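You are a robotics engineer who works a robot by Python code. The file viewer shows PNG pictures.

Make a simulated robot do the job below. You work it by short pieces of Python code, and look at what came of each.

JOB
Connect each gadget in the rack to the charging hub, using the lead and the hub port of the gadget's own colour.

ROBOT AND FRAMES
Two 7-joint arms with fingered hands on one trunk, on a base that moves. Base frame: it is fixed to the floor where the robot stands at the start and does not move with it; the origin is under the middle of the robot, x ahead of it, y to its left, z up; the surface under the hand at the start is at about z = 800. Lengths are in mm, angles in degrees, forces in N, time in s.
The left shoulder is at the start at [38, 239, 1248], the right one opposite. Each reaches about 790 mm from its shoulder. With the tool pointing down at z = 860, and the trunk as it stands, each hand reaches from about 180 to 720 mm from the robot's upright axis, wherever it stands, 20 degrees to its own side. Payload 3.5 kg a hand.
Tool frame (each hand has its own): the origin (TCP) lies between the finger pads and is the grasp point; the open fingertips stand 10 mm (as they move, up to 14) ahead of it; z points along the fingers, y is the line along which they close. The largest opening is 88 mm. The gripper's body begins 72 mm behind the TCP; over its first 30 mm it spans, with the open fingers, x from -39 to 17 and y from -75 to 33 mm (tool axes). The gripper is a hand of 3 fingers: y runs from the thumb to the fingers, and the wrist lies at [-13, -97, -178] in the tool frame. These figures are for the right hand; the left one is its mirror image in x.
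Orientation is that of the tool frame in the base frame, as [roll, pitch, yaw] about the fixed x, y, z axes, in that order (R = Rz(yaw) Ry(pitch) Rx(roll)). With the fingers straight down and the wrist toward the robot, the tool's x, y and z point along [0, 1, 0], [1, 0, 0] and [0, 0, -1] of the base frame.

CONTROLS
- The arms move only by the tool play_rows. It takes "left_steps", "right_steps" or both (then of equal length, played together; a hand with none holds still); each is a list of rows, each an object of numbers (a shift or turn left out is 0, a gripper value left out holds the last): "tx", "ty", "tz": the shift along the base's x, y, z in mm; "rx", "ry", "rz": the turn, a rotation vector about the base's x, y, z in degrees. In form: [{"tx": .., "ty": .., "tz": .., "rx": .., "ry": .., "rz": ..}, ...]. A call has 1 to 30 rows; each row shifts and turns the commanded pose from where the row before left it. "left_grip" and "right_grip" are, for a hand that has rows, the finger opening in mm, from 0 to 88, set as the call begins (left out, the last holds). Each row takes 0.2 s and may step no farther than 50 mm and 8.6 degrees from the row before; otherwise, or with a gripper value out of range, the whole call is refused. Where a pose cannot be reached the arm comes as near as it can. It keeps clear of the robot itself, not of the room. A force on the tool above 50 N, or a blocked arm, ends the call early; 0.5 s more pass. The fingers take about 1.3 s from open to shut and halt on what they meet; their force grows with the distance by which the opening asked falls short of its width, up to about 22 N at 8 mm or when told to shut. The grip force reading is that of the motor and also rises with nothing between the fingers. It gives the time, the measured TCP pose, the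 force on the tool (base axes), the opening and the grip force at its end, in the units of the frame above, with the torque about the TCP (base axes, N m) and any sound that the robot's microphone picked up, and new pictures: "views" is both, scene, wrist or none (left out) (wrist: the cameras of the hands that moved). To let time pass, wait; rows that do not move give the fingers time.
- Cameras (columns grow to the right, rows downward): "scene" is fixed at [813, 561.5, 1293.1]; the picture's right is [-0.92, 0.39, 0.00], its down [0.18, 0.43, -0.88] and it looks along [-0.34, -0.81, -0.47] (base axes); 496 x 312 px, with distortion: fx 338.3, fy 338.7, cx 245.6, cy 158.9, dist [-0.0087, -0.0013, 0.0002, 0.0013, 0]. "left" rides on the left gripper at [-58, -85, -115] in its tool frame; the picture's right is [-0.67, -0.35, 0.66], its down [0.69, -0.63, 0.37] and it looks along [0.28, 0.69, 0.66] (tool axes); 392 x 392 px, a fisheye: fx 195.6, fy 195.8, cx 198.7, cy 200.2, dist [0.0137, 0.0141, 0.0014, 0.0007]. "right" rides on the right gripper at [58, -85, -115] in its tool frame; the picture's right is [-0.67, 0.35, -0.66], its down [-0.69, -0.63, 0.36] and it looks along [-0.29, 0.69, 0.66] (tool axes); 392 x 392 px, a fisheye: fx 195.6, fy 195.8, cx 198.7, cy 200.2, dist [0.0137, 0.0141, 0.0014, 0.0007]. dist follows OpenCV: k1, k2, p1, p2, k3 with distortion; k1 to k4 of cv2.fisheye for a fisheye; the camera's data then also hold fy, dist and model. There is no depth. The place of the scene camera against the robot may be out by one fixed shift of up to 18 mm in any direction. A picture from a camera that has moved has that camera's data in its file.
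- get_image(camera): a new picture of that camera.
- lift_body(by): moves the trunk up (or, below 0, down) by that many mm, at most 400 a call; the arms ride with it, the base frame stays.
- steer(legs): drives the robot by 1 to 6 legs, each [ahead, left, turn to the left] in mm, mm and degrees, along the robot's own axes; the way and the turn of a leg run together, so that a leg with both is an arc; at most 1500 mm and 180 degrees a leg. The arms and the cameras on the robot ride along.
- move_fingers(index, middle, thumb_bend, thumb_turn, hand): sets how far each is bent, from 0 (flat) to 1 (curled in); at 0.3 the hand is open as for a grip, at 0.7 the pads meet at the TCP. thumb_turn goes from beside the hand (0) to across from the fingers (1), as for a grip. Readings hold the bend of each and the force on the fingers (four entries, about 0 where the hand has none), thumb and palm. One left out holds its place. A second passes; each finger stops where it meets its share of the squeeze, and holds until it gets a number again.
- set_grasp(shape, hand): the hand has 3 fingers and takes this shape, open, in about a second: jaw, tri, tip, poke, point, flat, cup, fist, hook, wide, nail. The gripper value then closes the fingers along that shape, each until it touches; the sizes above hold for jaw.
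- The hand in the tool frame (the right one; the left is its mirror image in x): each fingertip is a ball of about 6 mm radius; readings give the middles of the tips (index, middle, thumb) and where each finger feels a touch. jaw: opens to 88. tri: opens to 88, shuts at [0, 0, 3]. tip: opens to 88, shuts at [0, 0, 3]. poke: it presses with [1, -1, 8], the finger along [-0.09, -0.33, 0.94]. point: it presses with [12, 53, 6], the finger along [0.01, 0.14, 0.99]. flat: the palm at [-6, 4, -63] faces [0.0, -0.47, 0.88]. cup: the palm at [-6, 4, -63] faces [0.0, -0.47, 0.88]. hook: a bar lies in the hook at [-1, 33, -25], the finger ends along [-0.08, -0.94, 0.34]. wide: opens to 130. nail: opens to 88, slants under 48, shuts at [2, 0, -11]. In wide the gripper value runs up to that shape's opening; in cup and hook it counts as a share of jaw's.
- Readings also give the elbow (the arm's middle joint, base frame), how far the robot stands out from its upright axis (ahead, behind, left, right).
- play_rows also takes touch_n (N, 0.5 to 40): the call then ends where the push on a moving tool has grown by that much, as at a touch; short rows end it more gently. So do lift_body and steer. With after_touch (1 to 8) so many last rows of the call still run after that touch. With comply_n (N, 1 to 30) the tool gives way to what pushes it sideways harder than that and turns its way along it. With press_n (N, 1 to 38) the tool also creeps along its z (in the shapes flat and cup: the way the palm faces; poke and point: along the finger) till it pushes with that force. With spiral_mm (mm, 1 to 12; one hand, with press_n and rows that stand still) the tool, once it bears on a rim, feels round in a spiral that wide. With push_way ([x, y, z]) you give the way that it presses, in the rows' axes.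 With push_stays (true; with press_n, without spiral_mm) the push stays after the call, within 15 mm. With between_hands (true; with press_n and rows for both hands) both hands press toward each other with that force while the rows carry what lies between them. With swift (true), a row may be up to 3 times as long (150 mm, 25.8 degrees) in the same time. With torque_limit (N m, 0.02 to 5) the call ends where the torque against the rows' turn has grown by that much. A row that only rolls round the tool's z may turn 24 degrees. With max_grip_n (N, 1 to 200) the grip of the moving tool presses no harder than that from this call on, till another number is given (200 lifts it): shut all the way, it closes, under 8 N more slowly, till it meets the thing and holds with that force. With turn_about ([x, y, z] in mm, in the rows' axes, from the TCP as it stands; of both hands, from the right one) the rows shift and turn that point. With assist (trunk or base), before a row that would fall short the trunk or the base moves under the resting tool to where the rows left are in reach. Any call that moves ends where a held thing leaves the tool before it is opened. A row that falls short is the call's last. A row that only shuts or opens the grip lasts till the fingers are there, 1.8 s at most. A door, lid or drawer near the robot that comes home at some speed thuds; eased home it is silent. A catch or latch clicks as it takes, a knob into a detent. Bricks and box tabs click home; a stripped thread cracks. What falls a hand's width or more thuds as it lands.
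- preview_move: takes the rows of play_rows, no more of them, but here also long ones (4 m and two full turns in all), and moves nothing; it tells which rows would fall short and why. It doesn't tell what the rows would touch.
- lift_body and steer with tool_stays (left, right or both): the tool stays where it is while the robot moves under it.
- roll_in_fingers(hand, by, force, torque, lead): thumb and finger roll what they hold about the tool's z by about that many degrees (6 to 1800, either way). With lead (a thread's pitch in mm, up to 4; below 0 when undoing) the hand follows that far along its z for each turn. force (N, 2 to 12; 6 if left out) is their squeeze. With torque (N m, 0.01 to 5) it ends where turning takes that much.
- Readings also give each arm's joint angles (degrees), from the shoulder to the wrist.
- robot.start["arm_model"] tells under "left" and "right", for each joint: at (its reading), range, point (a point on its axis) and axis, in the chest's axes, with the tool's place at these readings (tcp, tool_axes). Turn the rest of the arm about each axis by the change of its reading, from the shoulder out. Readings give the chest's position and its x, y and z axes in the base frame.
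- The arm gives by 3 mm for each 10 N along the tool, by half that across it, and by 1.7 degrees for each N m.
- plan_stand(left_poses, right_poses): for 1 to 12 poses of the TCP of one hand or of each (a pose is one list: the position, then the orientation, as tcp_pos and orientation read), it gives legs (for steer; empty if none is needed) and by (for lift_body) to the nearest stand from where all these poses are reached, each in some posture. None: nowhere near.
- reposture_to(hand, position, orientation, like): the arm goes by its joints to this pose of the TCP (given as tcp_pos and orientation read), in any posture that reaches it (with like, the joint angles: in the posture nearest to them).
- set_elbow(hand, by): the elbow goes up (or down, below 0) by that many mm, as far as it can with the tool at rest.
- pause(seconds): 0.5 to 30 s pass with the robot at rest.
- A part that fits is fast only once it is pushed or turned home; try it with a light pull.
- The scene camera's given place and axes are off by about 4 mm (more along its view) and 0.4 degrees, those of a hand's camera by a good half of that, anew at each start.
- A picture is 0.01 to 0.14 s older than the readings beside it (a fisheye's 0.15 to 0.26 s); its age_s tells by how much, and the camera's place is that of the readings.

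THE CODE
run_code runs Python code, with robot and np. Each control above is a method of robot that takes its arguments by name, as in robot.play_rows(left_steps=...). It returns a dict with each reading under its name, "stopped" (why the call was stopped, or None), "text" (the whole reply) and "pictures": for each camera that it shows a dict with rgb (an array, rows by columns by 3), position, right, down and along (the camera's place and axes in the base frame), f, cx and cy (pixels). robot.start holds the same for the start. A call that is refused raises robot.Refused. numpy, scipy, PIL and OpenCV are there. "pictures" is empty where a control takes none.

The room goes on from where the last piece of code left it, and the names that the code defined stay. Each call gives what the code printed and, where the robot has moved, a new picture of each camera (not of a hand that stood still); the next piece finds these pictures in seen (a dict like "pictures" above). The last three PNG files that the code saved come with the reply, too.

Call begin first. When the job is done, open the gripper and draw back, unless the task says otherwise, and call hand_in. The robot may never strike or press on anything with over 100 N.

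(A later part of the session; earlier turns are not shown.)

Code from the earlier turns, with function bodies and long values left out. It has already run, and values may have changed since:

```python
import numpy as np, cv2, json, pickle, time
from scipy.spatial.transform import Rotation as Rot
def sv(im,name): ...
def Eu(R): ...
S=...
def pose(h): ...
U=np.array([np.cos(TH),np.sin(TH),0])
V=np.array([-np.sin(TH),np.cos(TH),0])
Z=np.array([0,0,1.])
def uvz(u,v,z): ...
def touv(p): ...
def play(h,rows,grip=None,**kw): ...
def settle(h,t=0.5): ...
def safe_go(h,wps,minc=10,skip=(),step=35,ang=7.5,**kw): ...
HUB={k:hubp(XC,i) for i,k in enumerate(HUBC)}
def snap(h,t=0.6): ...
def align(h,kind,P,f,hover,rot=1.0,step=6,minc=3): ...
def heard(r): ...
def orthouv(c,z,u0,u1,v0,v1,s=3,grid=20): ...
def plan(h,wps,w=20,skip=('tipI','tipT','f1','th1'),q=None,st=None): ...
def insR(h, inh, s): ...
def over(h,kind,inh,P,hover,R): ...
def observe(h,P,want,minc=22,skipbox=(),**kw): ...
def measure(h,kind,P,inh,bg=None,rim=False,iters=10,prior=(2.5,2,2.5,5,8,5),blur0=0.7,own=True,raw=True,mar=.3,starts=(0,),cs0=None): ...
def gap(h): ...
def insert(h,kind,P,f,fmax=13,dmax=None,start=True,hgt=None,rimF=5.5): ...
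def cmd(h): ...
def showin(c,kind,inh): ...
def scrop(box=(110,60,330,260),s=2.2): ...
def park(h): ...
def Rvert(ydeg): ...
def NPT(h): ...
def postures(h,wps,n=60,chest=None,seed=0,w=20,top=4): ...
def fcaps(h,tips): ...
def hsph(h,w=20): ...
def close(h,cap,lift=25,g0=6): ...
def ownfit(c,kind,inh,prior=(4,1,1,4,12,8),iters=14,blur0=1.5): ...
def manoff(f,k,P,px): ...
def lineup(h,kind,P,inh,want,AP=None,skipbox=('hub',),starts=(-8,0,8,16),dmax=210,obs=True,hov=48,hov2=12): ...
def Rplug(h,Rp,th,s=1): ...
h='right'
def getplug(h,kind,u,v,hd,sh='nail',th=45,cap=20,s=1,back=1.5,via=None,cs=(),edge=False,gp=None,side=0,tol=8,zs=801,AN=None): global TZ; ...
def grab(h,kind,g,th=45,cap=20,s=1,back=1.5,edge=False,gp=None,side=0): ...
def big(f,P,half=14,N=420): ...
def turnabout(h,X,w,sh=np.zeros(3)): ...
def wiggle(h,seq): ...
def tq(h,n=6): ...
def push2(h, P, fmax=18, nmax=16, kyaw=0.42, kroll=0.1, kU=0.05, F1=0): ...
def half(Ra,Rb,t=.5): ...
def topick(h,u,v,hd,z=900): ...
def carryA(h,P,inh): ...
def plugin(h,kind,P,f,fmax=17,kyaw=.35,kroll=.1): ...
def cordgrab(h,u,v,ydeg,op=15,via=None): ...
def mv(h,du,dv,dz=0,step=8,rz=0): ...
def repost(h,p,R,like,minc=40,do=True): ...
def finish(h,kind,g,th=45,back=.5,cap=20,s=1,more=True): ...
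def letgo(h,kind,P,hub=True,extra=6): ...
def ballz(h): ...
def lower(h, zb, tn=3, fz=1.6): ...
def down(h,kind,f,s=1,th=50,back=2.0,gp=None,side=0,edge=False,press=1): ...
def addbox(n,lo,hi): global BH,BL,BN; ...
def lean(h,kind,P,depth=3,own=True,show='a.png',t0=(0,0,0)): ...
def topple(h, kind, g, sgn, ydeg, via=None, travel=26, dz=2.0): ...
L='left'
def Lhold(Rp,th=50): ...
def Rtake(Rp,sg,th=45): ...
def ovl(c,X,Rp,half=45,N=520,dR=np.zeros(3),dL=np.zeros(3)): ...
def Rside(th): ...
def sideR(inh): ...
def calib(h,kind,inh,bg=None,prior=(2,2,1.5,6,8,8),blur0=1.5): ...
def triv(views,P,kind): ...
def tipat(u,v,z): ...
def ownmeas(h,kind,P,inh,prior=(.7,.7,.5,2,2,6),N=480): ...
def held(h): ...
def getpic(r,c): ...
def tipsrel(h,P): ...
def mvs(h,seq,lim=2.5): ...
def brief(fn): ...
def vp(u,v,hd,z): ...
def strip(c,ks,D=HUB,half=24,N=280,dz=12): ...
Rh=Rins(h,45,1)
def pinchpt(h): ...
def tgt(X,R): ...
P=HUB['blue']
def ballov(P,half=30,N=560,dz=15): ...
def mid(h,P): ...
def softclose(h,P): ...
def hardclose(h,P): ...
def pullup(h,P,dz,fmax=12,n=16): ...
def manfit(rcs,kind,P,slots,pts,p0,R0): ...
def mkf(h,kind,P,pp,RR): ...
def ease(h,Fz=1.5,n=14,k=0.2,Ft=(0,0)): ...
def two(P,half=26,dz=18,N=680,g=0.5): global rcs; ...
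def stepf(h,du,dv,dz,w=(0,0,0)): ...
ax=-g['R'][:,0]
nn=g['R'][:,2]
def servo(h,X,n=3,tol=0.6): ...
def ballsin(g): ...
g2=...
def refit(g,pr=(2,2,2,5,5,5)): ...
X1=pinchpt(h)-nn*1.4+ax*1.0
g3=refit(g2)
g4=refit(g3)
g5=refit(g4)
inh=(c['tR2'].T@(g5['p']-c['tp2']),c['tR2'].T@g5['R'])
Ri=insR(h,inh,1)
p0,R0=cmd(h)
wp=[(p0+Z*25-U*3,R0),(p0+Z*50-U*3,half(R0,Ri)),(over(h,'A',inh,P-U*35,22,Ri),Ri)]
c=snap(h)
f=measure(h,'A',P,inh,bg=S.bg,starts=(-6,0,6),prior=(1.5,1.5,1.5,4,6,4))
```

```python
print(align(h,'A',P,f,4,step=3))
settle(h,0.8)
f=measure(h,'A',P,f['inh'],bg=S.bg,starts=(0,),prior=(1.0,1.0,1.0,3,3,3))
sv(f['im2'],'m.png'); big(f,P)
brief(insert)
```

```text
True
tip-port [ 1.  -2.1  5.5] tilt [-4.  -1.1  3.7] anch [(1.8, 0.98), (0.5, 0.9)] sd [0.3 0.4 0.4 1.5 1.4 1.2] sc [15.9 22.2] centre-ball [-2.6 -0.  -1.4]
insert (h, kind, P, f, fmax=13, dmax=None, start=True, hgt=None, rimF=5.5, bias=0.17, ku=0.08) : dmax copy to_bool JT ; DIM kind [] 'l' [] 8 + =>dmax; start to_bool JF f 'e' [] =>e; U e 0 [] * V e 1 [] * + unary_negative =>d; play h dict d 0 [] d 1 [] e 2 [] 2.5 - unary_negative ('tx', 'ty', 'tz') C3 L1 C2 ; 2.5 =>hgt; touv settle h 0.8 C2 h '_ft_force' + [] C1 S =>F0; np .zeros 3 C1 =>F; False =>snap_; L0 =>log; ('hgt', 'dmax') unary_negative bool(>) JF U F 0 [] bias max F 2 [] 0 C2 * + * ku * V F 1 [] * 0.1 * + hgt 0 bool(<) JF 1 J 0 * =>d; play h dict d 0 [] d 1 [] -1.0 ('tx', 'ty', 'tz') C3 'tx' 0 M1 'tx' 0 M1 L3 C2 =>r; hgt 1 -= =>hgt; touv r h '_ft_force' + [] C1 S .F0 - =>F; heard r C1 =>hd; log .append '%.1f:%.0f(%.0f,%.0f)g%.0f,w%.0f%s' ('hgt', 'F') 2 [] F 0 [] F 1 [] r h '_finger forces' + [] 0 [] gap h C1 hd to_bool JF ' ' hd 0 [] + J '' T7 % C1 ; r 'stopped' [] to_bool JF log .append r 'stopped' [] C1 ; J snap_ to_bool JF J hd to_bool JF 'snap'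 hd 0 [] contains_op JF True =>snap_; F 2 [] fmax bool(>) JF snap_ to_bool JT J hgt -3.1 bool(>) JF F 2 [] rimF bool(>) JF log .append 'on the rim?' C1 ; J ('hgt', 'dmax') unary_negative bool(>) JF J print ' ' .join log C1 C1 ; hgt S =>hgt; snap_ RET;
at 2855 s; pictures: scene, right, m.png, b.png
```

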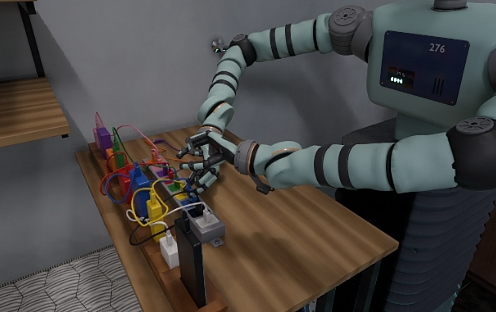

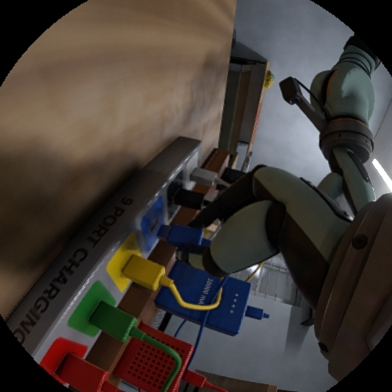

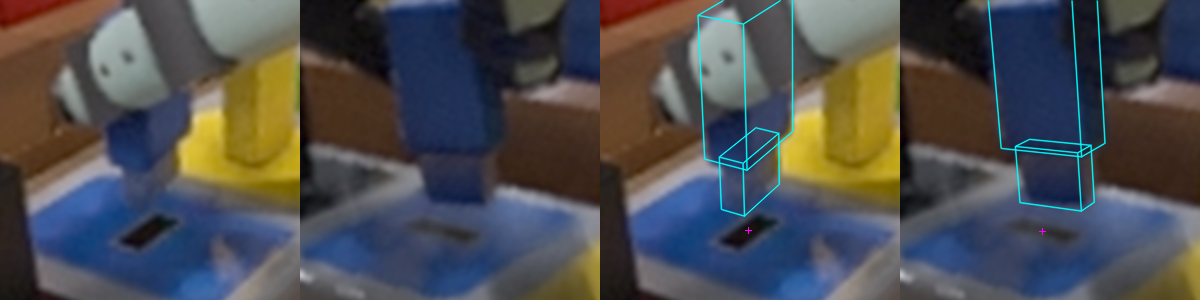

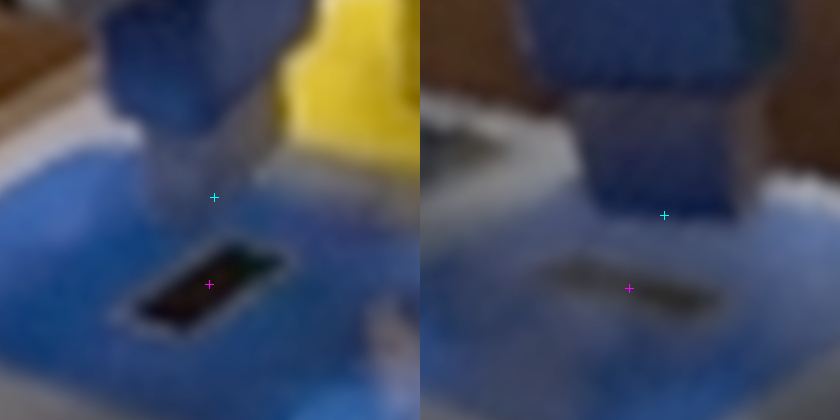

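```python
def perr(h):
    c=snap(h,0); pc,Rc=cmd(h); p,R=pose(h)
    print('read-cmd',touv(p-pc).round(1),touv(Rot.from_matrix(R@Rc.T).as_rotvec(degrees=True)).round(1),'fk-cmd',touv(c['tp2']-pc).round(1),touv(Rot.from_matrix(c['tR2']@Rc.T).as_rotvec(degrees=True)).round(1),S.r[h+'_joint angles'])
perr(h)
print(touv(Rot.from_matrix(cmd(h)[1]@Ri.T).as_rotvec(degrees=True)).round(1), f['inh'][0].round(1), Eu(f['inh'][1]), inh[0].round(1), Eu(inh[1]), S.r[h+'_fingertips'])
brief(align); brief(snap)
```

```text
read-cmd [-0.8  0.7  0.1] [-0.   0.2 -0.2] fk-cmd [-1.   0.4 -0.3] [-0.   0.1 -0.2] [58.7, 64.7, -71.7, 99.2, -122.3, 13.8, 128.1]
[-2.3 -0.4  3.3] [ 2.3 -1.   1.5] [-179.57  -41.52   -4.66] [2.7 0.  2.5] [179.64 -40.74  -2.54] [[0.4, 10.1, 3.0], [-7.3, -1.8, -48.4], [-1.4, -12.1, 2.1]]
align (h, kind, P, f, hover, rot=1.0, step=6, minc=3) : tipof ('kind', 'f') 'p' [] f 'R' [] C3 =>tip; tiltof f 'R' [] C1 MUV @ unary_negative rot * =>w; rv w C1 =>dR; f 'hand' [] unpack_sequence =>('pm', 'Rm_'); cmd h C1 unpack_sequence =>('pc', 'Rc'); P Z hover * + ('dR', 'pm') tip - @ + =>('pn', 'pc'); ('pn', 'pm') - + =>p1; ('dR', 'Rc') @ =>R1; sim ('h', 'pn') ('dR', 'Rm_') @ T2 L1 ('tipI', 'tipT', 'f1', 'th1') ('skip',) C3 unpack_sequence =>q; =>e; =>wst; wst 0 [] minc bool(<) JT e 3 bool(>) JF print 'NOT DONE' wst e C3 ; return_const play h mkrows ('pc', 'Rc') p1 R1 step 3 C6 'tx' 0 M1 L1 + C2 =>r; r 'stopped' [] to_bool JF print r 'stopped' [] C1 ; return_const 

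snap (h, t=0.6) : t to_bool JF settle ('h', 't') C2 ; fx shot h C1 C1 =>c; ('left', 'right') get_iter k swap M0 swap get_iter for_iter =>('k', 'k'); np .array S .r k '_fingertips' + [] C1 map_add J end_for ; swap =>k; c 'tips' =>None; ('left', 'right') get_iter k swap M0 swap get_iter for_iter =>('k', 'k'); pose k C1 map_add J end_for ; swap =>k; c 'poses' =>None; c 'tp2' [] c 'tR2' [] T2 c 'poses' [] h =>None; c S .shots c 'id' [] =>None; c RET; swap ; swap =>k; reraise swap ; swap =>k; reraise
at 2855 s; pictures: none, as the robot has not moved
```

```python
print(align(h,'A',P,f,3.0,rot=0.6,step=3))
settle(h,0.8)
f=measure(h,'A',P,f['inh'],bg=S.bg,starts=(0,),prior=(1.0,1.0,1.0,3,3,3))
sv(f['im2'],'m.png'); big(f,P); print(S.r[h+'_fingertips'])
```

```text
True
tip-port [-0.4 -0.2  1.1] tilt [-1.  -0.7  0.5] anch [(1.8, 0.98), ('low', 0.54)] sd [0.5 0.6 0.5 1.4 1.4 1.3] sc [14.3 23.1] centre-ball [-2.9  0.2 -2.6]
[[0.4, 10.1, 3.0], [-7.3, -1.8, -48.4], [-0.9, -11.9, 2.1]]
at 2857 s; pictures: scene, m.png, b.png
```

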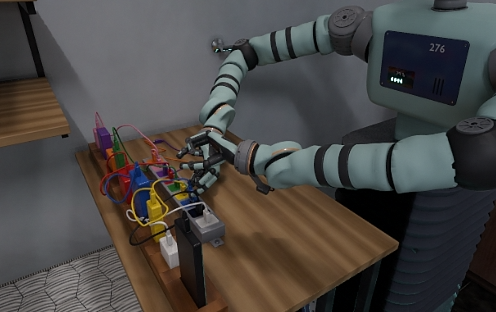

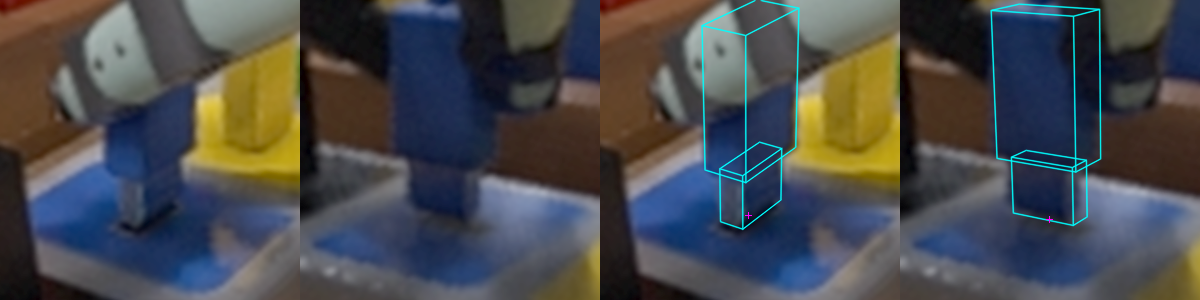

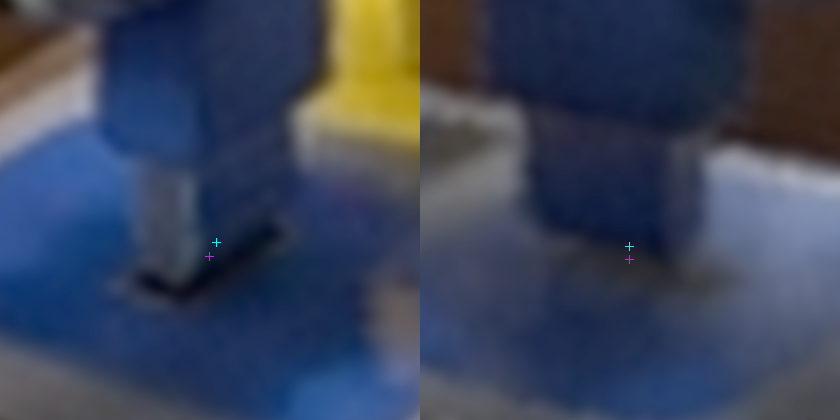

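```python
stepf(h,1.1,-0.5,0); stepf(h,0,0,-1); stepf(h,0,0,-1)
two(P,half=16,dz=7,N=600)
```

```text
(1.1, -0.5, 0) [0.3 0.6 0. ] [ 2.8  0.3 26.8] 22.0 
(0, 0, -1) [ 0.4 -0.8 -0.3] [ 3.6  0.1 26.1] 22.0 
(0, 0, -1) [0.2 0.4 0.2] [ 3.6  0.  25. ] 22.0 
[array([ 3.7, 11.1, 24.7]), array([  3.5, -11. ,  25.5])] 22.0 [21.4, 0.1, 0.0, 0.1, 21.4, 0.1] [ 0.   0.1 -0.1]
at 2860 s; pictures: scene, a.png
```

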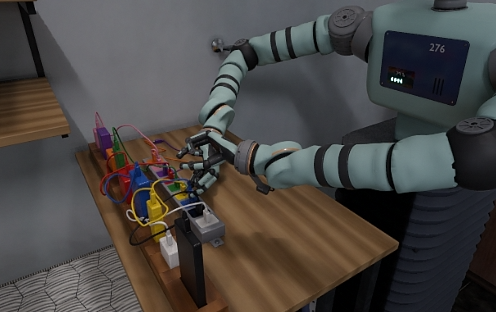

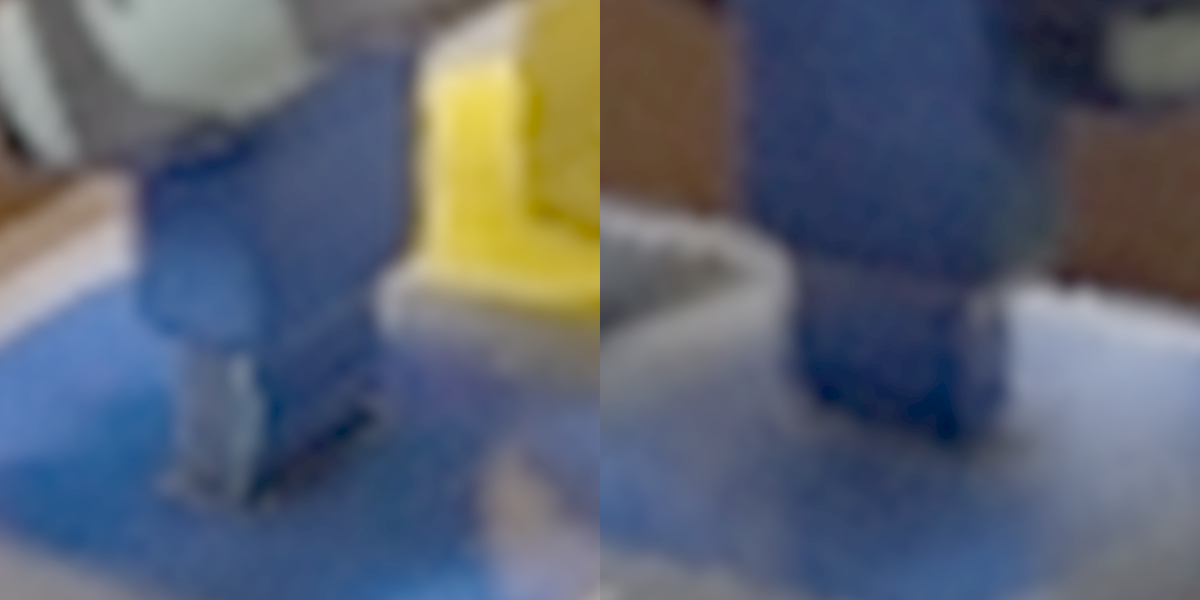

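```python
for i in range(7):
    r=stepf(h,0,0,-1)
    if touv(r[h+'_ft_force'])[2]>3.8: break
two(P,half=20,dz=12,N=600)
```

```text
(0, 0, -1) [ 0.  -0.9  0.2] [ 3.4  0.3 24.8] 22.0 
(0, 0, -1) [0.8 0.1 1.6] [ 3.1  0.1 24.3] 22.0 
(0, 0, -1) [0.5 0.5 3.9] [ 3.4  0.7 23.9] 22.0 
[array([ 3.5, 11.7, 23.5]), array([  3.3, -10.3,  24.3])] 22.0 [21.5, 0.0, 0.0, 0.0, 21.6, 0.1] [ 0.1 -0.4  2.6]
at 2863 s; pictures: scene, a.png
```

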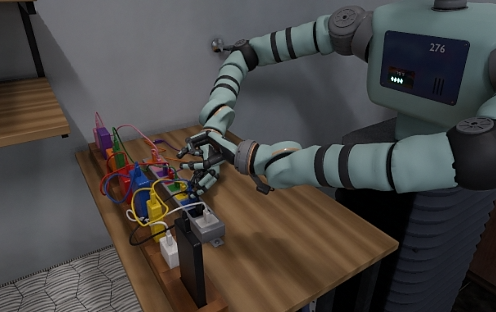

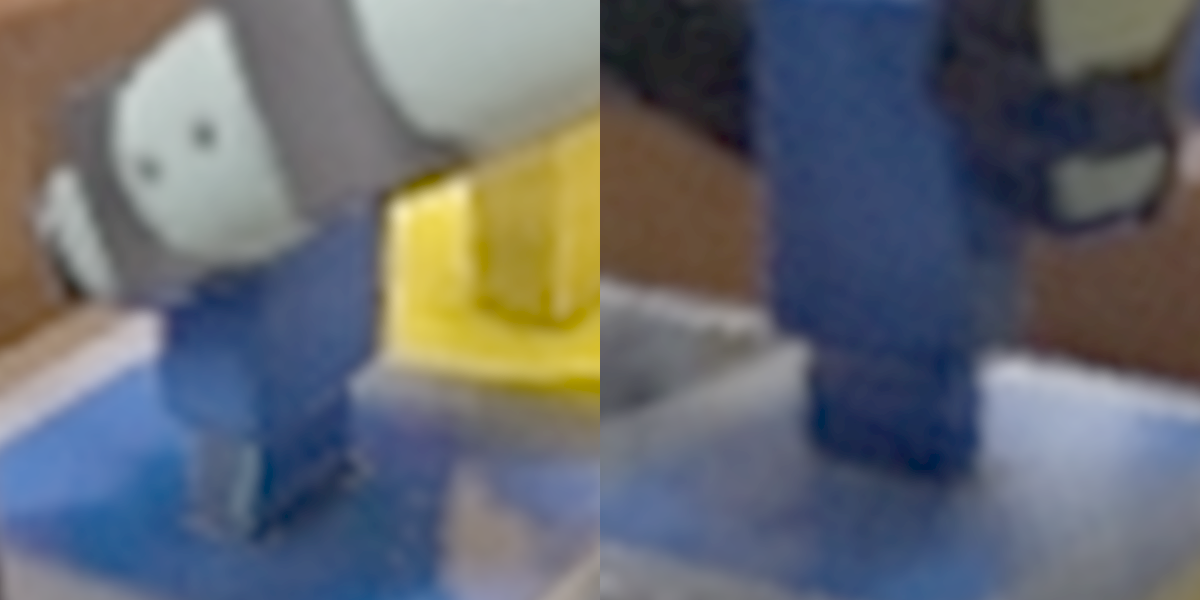

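```python
for i in range(3):
    r=stepf(h,0,0,-1)
two(P,half=20,dz=12,N=600)
```

```text
(0, 0, -1) [-0.   0.4  2.6] [ 3.2 -0.8 22.6] 22.0 
(0, 0, -1) [ 0.1 -0.4  4. ] [ 3.2 -1.  20.7] 21.9 
(0, 0, -1) [ 0.3 -1.6  5. ] [ 3.3 -1.5 20.2] 22.3 
[array([ 3.7,  9.5, 20.3]), array([  2.9, -12.8,  20.2])] 22.3 [20.8, 0.1, 0.0, 0.1, 22.1, 0.1] [ 0.9 -1.5  4.3]
at 2867 s; pictures: scene, a.png
```

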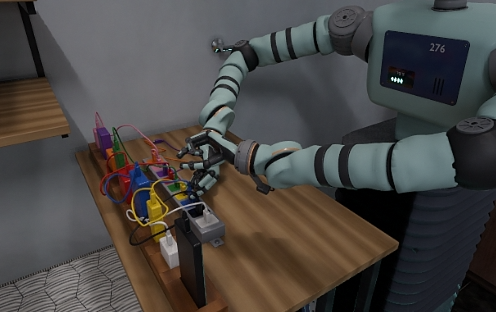

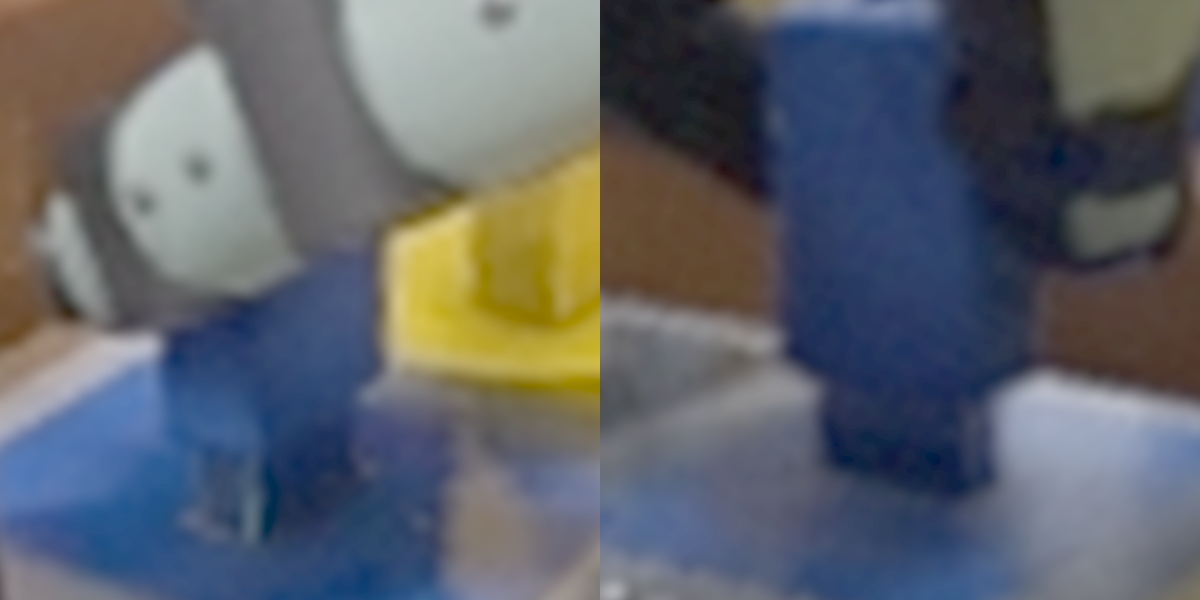

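```python
def push3(h,P,n=14,fmax=16,k=0.12,gmin=20.5,kyaw=0.0):
    log=[]; sn=False
    for i in range(n):
        F=touv(S.r[h+'_ft_force'])
        d=U*np.clip(F[0]*k*0.6,-.4,.4)+V*np.clip(F[1]*k,-.4,.4)-Z
        r=play(h,[dict(tx=d[0],ty=d[1],tz=d[2],rz=-kyaw),{},{}])
        F=touv(r[h+'_ft_force']); hd=heard(r)
        log.append('%.0f(%.0f,%.0f)z%.0f,w%.0f%s'%(F[2],F[0],F[1],mid(h,P)[2],gap(h),hd or ''))
        if hd and 'snap' in hd[0]: sn=True; break
        if gap(h)<gmin or F[2]>fmax or r['stopped']: break
    print(' '.join(log)); return sn
ok=push3(h,P,n=12)
print(ok)
two(P,half=20,dz=12,N=600)
```

```text
7(0,-1)z19,w22 6(1,-1)z20,w22 8(1,-1)z19,w22 8(1,-0)z19,w22 8(1,-1)z17,w22 11(1,-0)z17,w22 11(1,-0)z17,w22 8(1,-0)z15,w22['heard: snap']
True
[array([ 4.8,  9.2, 15.2]), array([  4.2, -12.7,  15.7])] 21.8 [21.3, 0.1, 0.0, 0.0, 22.4, 0.1] [ 1.2 -0.5  8.4]
at 2873 s; pictures: scene, right, a.png
```

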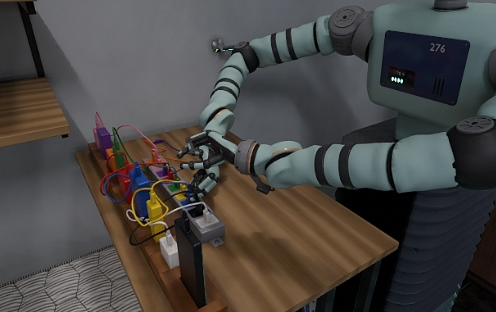

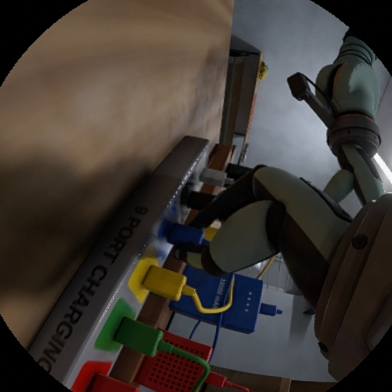

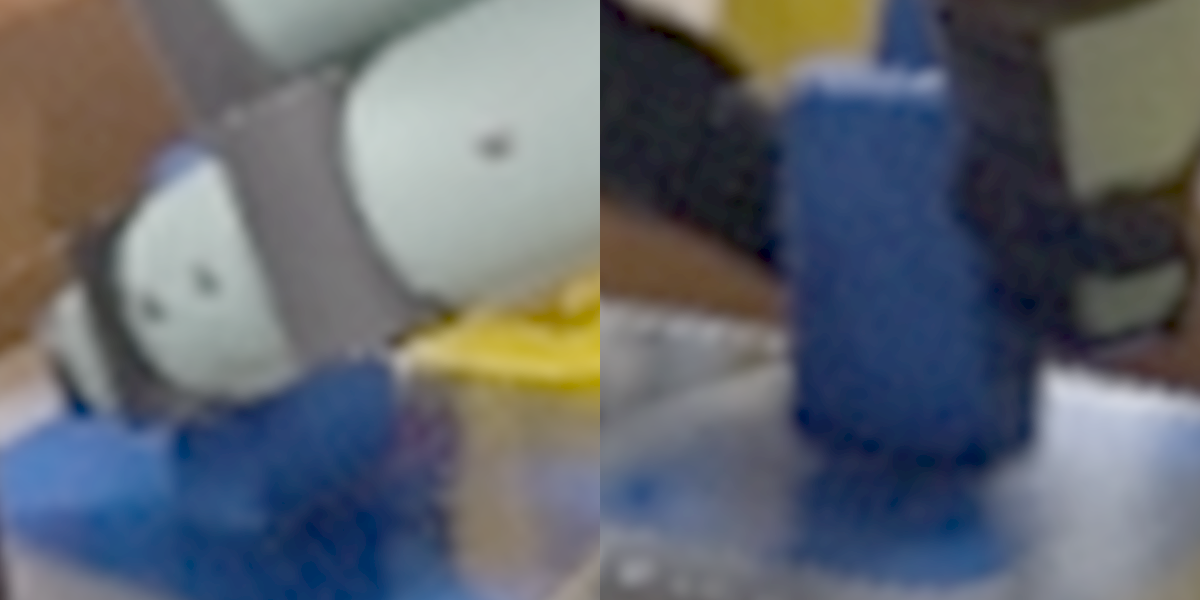

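```python
stepf(h,0,0,-1); stepf(h,0,0,-1)
def release2(h,P,op=22):
    ease(h,1.2)
    play(h,[{}]*1,grip=0,max_grip_n=5); settle(h,0.5)
    play(h,[{}]*4,grip=op); print('open',tipsrel(h,P),S.r[h+'_finger forces'])
    mv(h,-14,0,9,step=4); mv(h,-22,0,24,step=8)
release2(h,P)
cL=snap(L); cR=snap(h,0)
sv(np.vstack([strip(cL,['black','blue','yellow'],N=420,half=22),strip(cR,['black','blue','yellow'],N=420,half=22)]),'a.png')
```

```text
(0, 0, -1) [ 1.4 -0.8  9.7] [ 3.3 -0.6 14. ] 21.8 
(0, 0, -1) [ 0.6 -1.7 10.5] [ 3.  -0.7 13.6] 21.8 
12.0(0.5,-1.2)w22 9.2(0.0,-1.6)w22 6.6(-0.3,0.1)w21 4.2(0.5,0.4)w21 3.6(0.2,-0.3)w21 3.1(0.5,0.9)w21 0.4(0.3,0.6)w23
open [array([ 4.6, 16.9, 14.6]), array([  3.2, -18. ,  13.8])] [0.1, 0.0, 0.0, 0.0, 0.1, 0.0]
at 2888 s; pictures: scene, right, a.png
```

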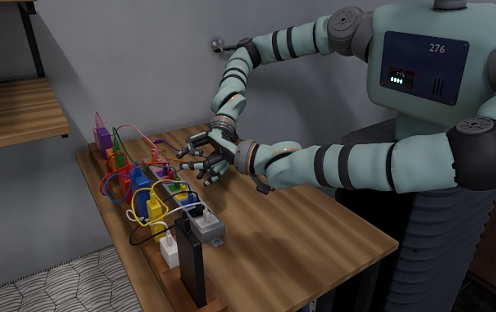

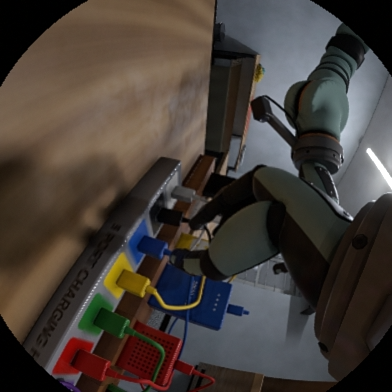

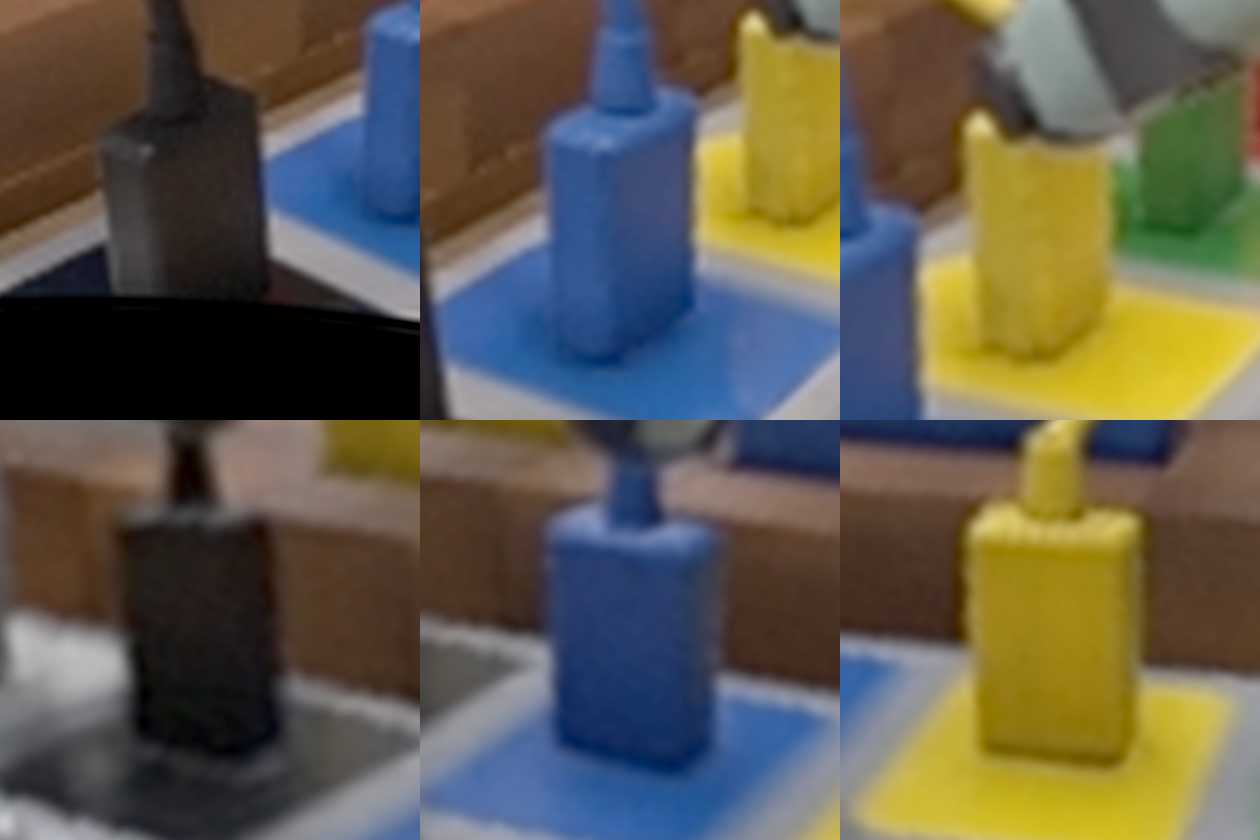

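```python
def reach_plug(h,P,dv,z=16,op=22,du=3.0):
    play(h,[{}]*3,grip=op)
    ok=safe_go(h,[(tgt(P+uvz(-34,dv,42),Rh),Rh),(tgt(P+uvz(-14,dv,z+5),Rh),Rh)],minc=5,step=12)
    if not ok: return False
    ok=safe_go(h,[(tgt(P+uvz(du,dv,z),Rh),Rh)],minc=5,step=4,touch_n=3)
    settle(h,0.6); print(ok,tipsrel(h,P),S.r[h+'_finger forces'],np.round(touv(S.r[h+'_ft_force']),1)); return ok
P=HUB['black']
print(safe_go(L,[(pose(L)[0]+V*40+Z*5,pose(L)[1])],minc=10))
assert reach_plug(h,P,0.8)
softclose(h,P)
two(P,half=22,dz=14,N=600)
```

```text
True
True [array([ 5.7, 17.5, 14.5]), array([  5. , -17.4,  14.9])] [0.1, 0.1, 0.0, 0.1, 0.0, 0.0] [-0.1 -0.5  0.7]
soft [array([ 5. , 12.9, 14.1]), array([  5.5, -11.9,  16.6])] 24.700000000000003 [6.9, 0.2, 0.0, 0.1, 6.0, 0.0] [ 1.3 -0.2  0.3]
[array([ 5. , 12.9, 14.1]), array([  5.5, -11.9,  16.6])] 24.7 [6.8, 0.1, 0.0, 0.0, 6.0, 0.1] [0.5 0.8 1.2]
at 2896 s; pictures: scene, right, left, a.png
```

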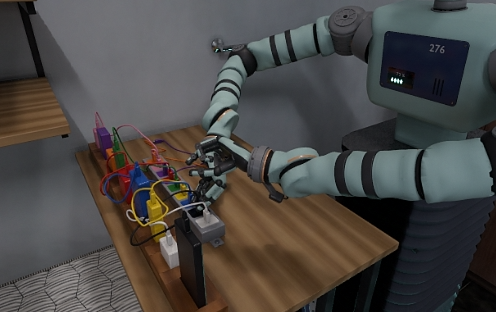

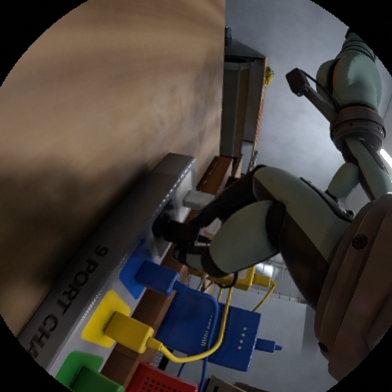

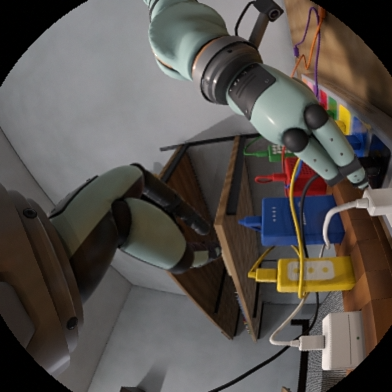

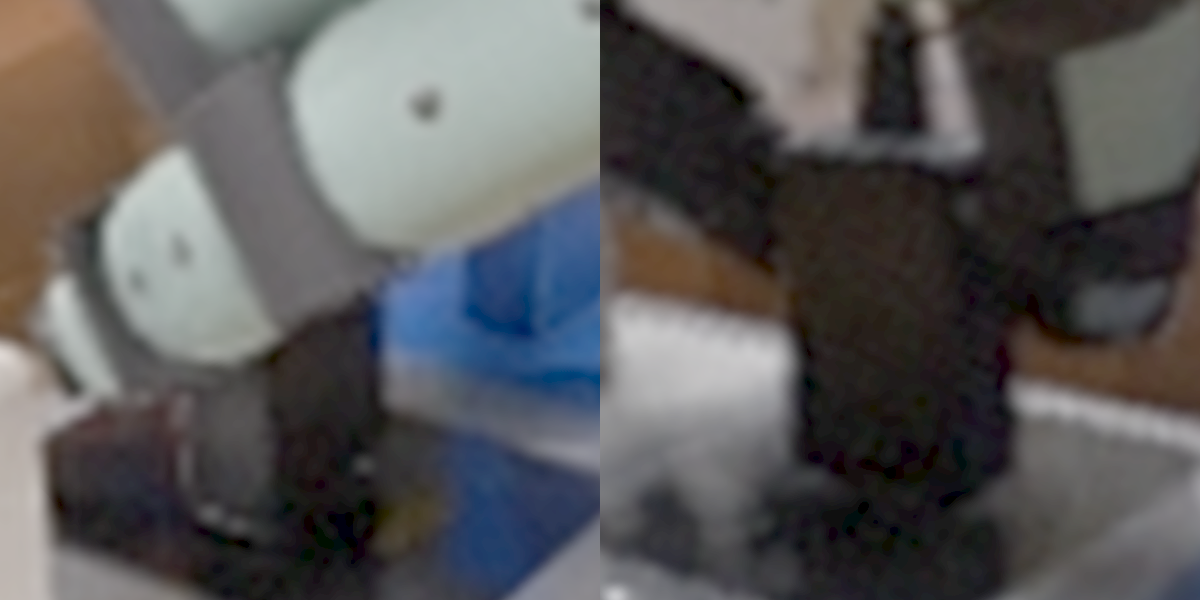

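```python
play(h,[{}]*4,grip=21); mv(h,-2,0,1); settle(h,0.6); print(tipsrel(h,P))
softclose(h,P)
play(h,[{}]*1,grip=0,max_grip_n=14); settle(h,0.6); print(gap(h))
assert gap(h)>21.5
hardclose(h,P); assert gap(h)>21
stepf(h,0,-0.9,0)
ok=push3(h,P,n=9,fmax=10.5,k=0.08)
two(P,half=22,dz=14,N=600)
```

```text
[array([ 4.1, 15.1, 18.4]), array([  3.5, -16.8,  18.6])]
soft [array([ 3.9, 11.4, 18.1]), array([  3.6, -14.2,  18.4])] 25.6 [5.2, 0.0, 0.1, 0.0, 4.9, 0.1] [0.4 0.6 0.1]
24.7
hard [array([ 3.9, 10. , 18.1]), array([  3.8, -12. ,  18. ])] 22.0 [19.4, 0.1, 0.1, 0.0, 19.1, 0.0] [-0.2  1.   0.4]
(0, -0.9, 0) [0.6 1.2 0. ] [ 3.4 -1.4 18. ] 22.0 
0(0,1)z18,w22 3(0,1)z17,w22 4(0,1)z17,w23 5(-0,0)z16,w23 7(1,1)z16,w23 8(1,1)z16,w23 10(1,0)z17,w23 12(0,-0)z16,w23
[array([ 3.1, 11.9, 15.9]), array([  2.9, -10.7,  17.2])] 22.6 [19.2, 0.0, 0.1, 0.0, 20.6, 0.0] [-0.4 -0.5 11.2]
at 2910 s; pictures: scene, a.png
```

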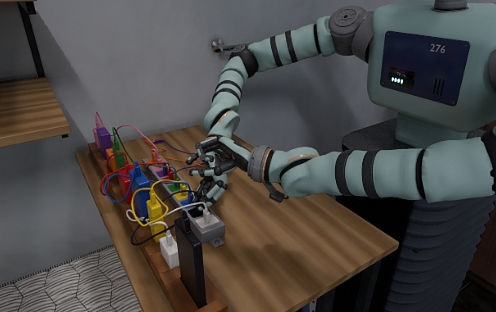

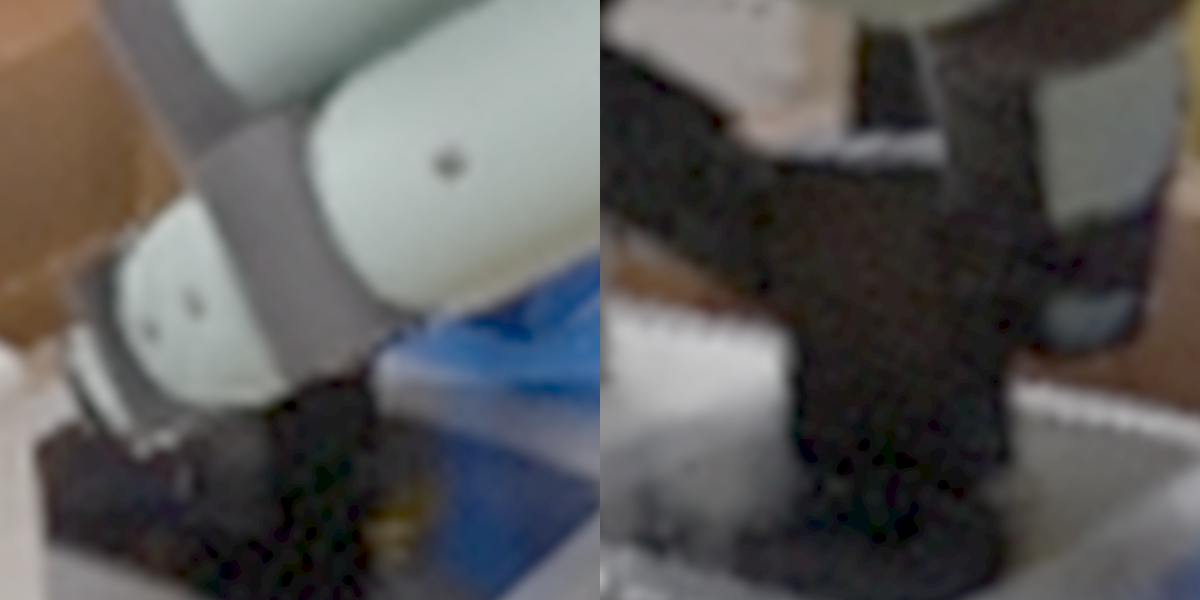

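```python
stepf(h,0,-0.8,-0.8); stepf(h,0,-0.5,-0.8)
release2(h,P)
cL=snap(L); cR=snap(h,0)
sv(np.vstack([strip(cL,['white','black','blue'],N=420,half=22),strip(cR,['white','black','blue'],N=420,half=22)]),'a.png')
```

```text
(0, -0.8, -0.8) [ 0.7 -0.5 13.1] [ 2.6  0.3 15.8] 22.3 
(0, -0.5, -0.8) [ 1.4  0.6 13.5] [ 3.8 -1.5 14. ] 22.3 
14.0(1.4,-0.3)w22 12.1(1.5,-1.3)w22 9.9(0.7,0.5)w22 7.5(1.1,-0.6)w22 6.1(1.1,1.3)w22 4.8(-0.2,1.2)w22 1.8(-0.1,-0.7)w22
open [array([ 4.4, 14.7, 13.5]), array([  2.6, -18.9,  13.9])] [0.1, 0.0, 0.1, 0.0, 1.1, 0.1]
at 2925 s; pictures: scene, right, a.png
```

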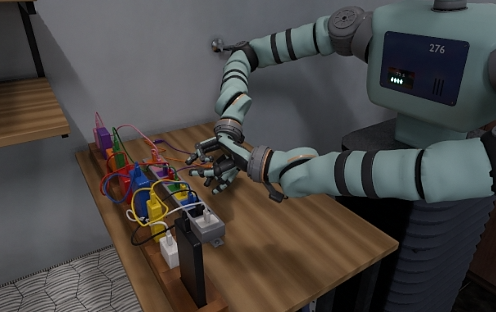

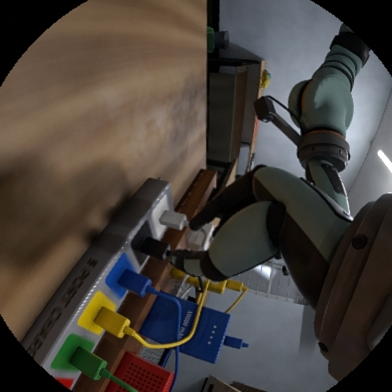

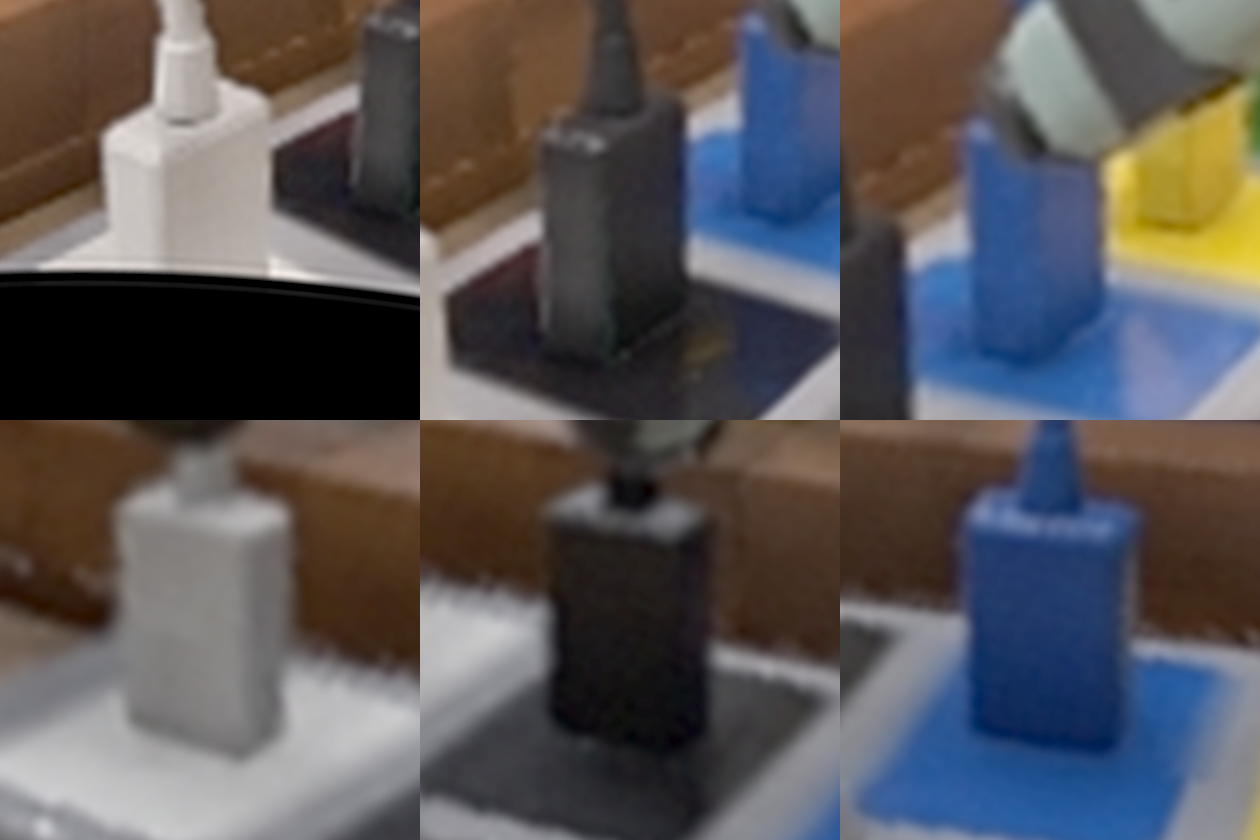

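```python
P=HUB['red']
print(safe_go(h,[(tgt(HUB['black']+uvz(-55,-10,60),Rh),Rh),(tgt(P+uvz(-55,2,65),Rh),Rh)],minc=8,step=20))
S.el=(.28,.48)
print(observe(L,P-V*20,(-.65,.65,.38),skipbox=('hub',),dmax=220))
two(P-V*20-U*10,half=55,dz=20)
```

```text
True
view left True of 60 D 187 dir [-0.55  0.77  0.32] tcp [ 676. -255.  966.] (43.9, 'palm', 'o:f3')
True
[array([-43.9,  40.3,  65. ]), array([-46.1,   4.9,  65.4])] 35.4 [0.1, 0.1, 0.0, 0.1, 0.0, 0.1] [0.4 0.4 0.1]
at 2930 s; pictures: scene, right, left, a.png
```

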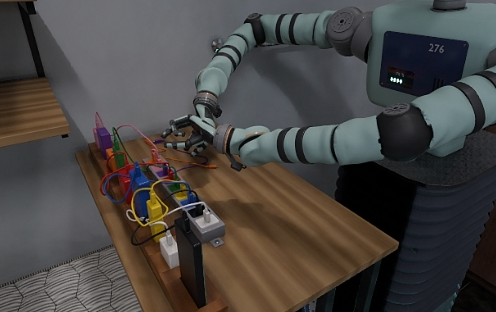

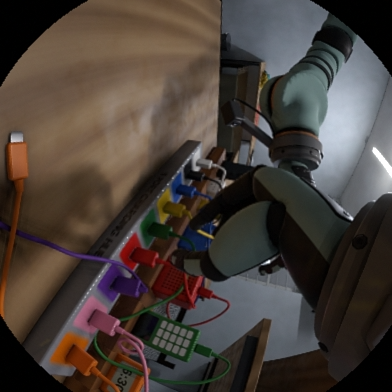

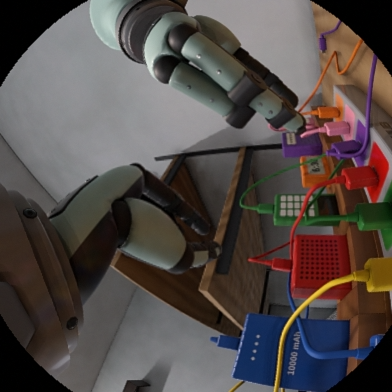

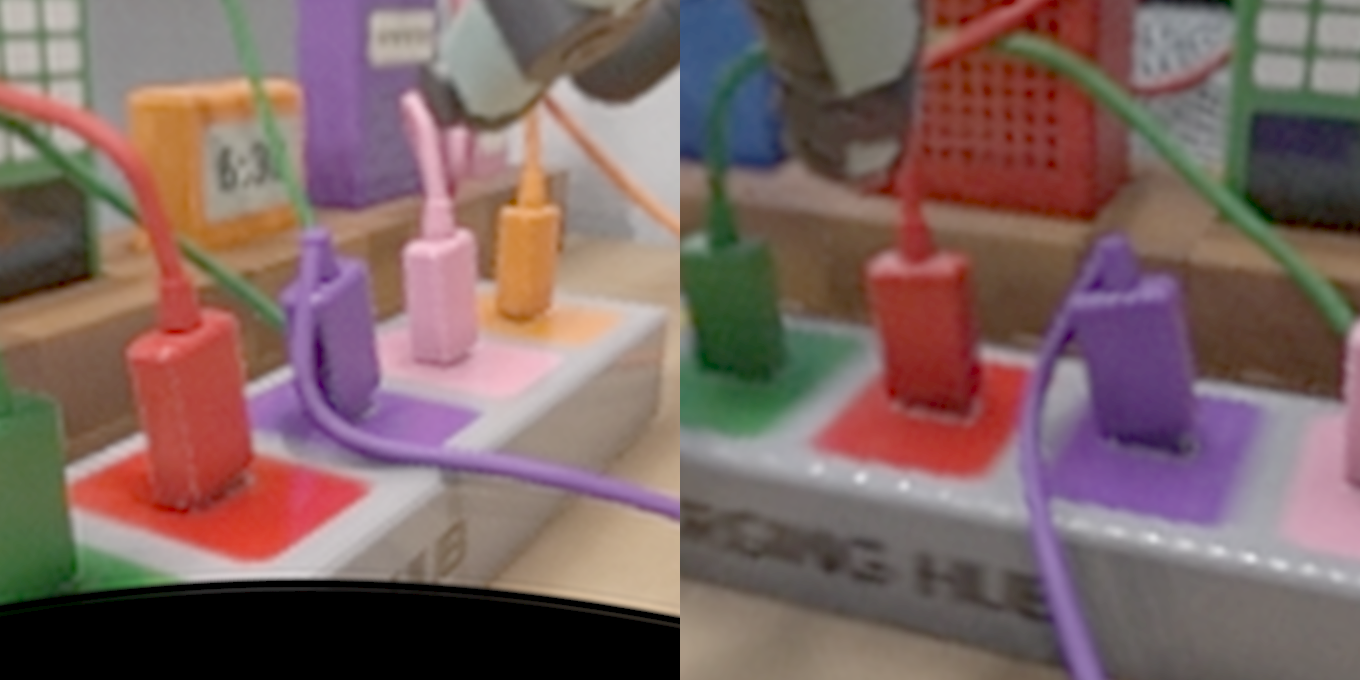

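```python
P=HUB['purple']
assert reach_plug(h,P,4.0,z=17,op=23,du=2.0)
two(P,half=26,dz=14,N=600)
```

```text
True [array([ 3.9, 21.8, 16.4]), array([  1.7, -13.6,  16.8])] [0.1, 0.1, 0.0, 0.0, 0.0, 0.1] [-0.6 -0.3  0.5]
[array([ 3.9, 21.8, 16.4]), array([  1.7, -13.6,  16.8])] 35.4 [0.0, 0.1, 0.0, 0.0, 0.1, 0.0] [ 0.7 -0.   0.6]
at 2935 s; pictures: scene, right, a.png
```

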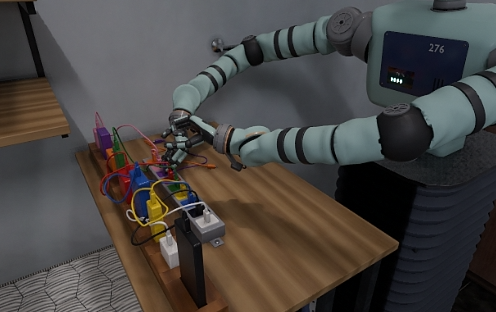

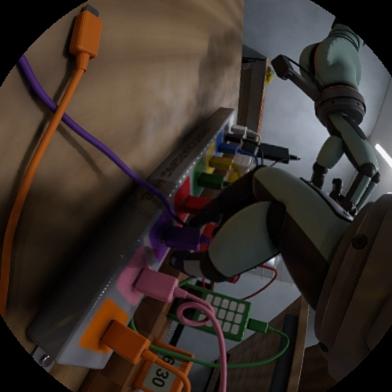

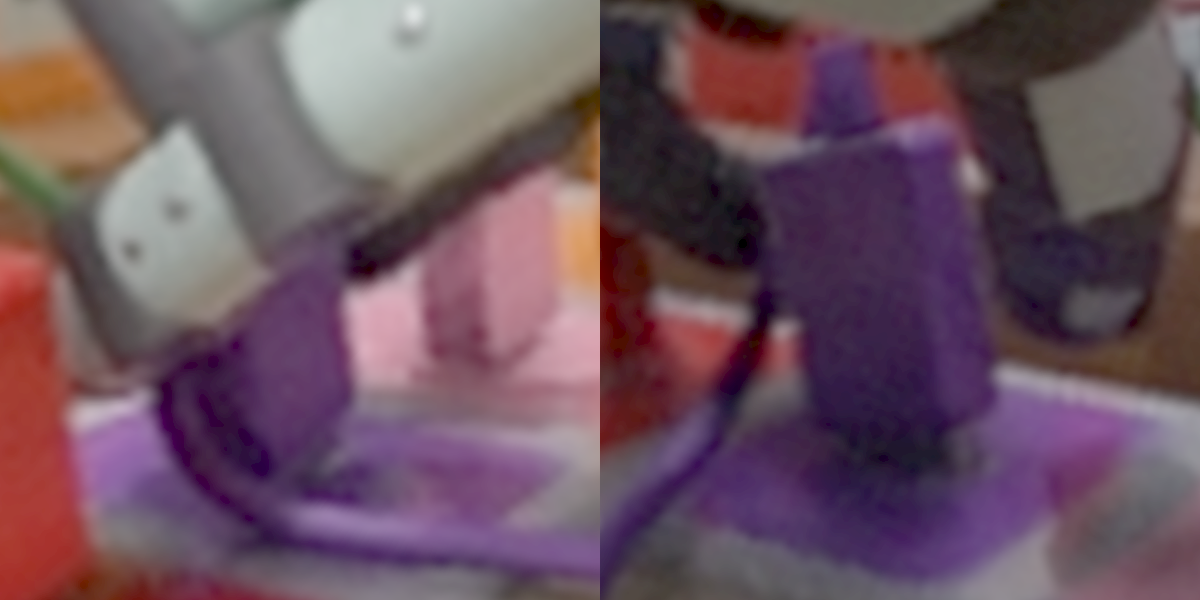

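```python
mv(h,-6,1,10,step=4); mv(h,-14,0,20,step=6); mv(h,-35,0,40,step=15)
print(safe_go(L,[(pose(L)[0]+V*100-U*70+Z*30,pose(L)[1])],minc=10))
print(park(L))
c=snap(h)
sv(orthouv(c,803,400,700,-660,-220,2,20),'a.png')
sv(scrop(),'b.png')
```

```text
True
True
at 2945 s; pictures: scene, right, left, a.png, b.png
```

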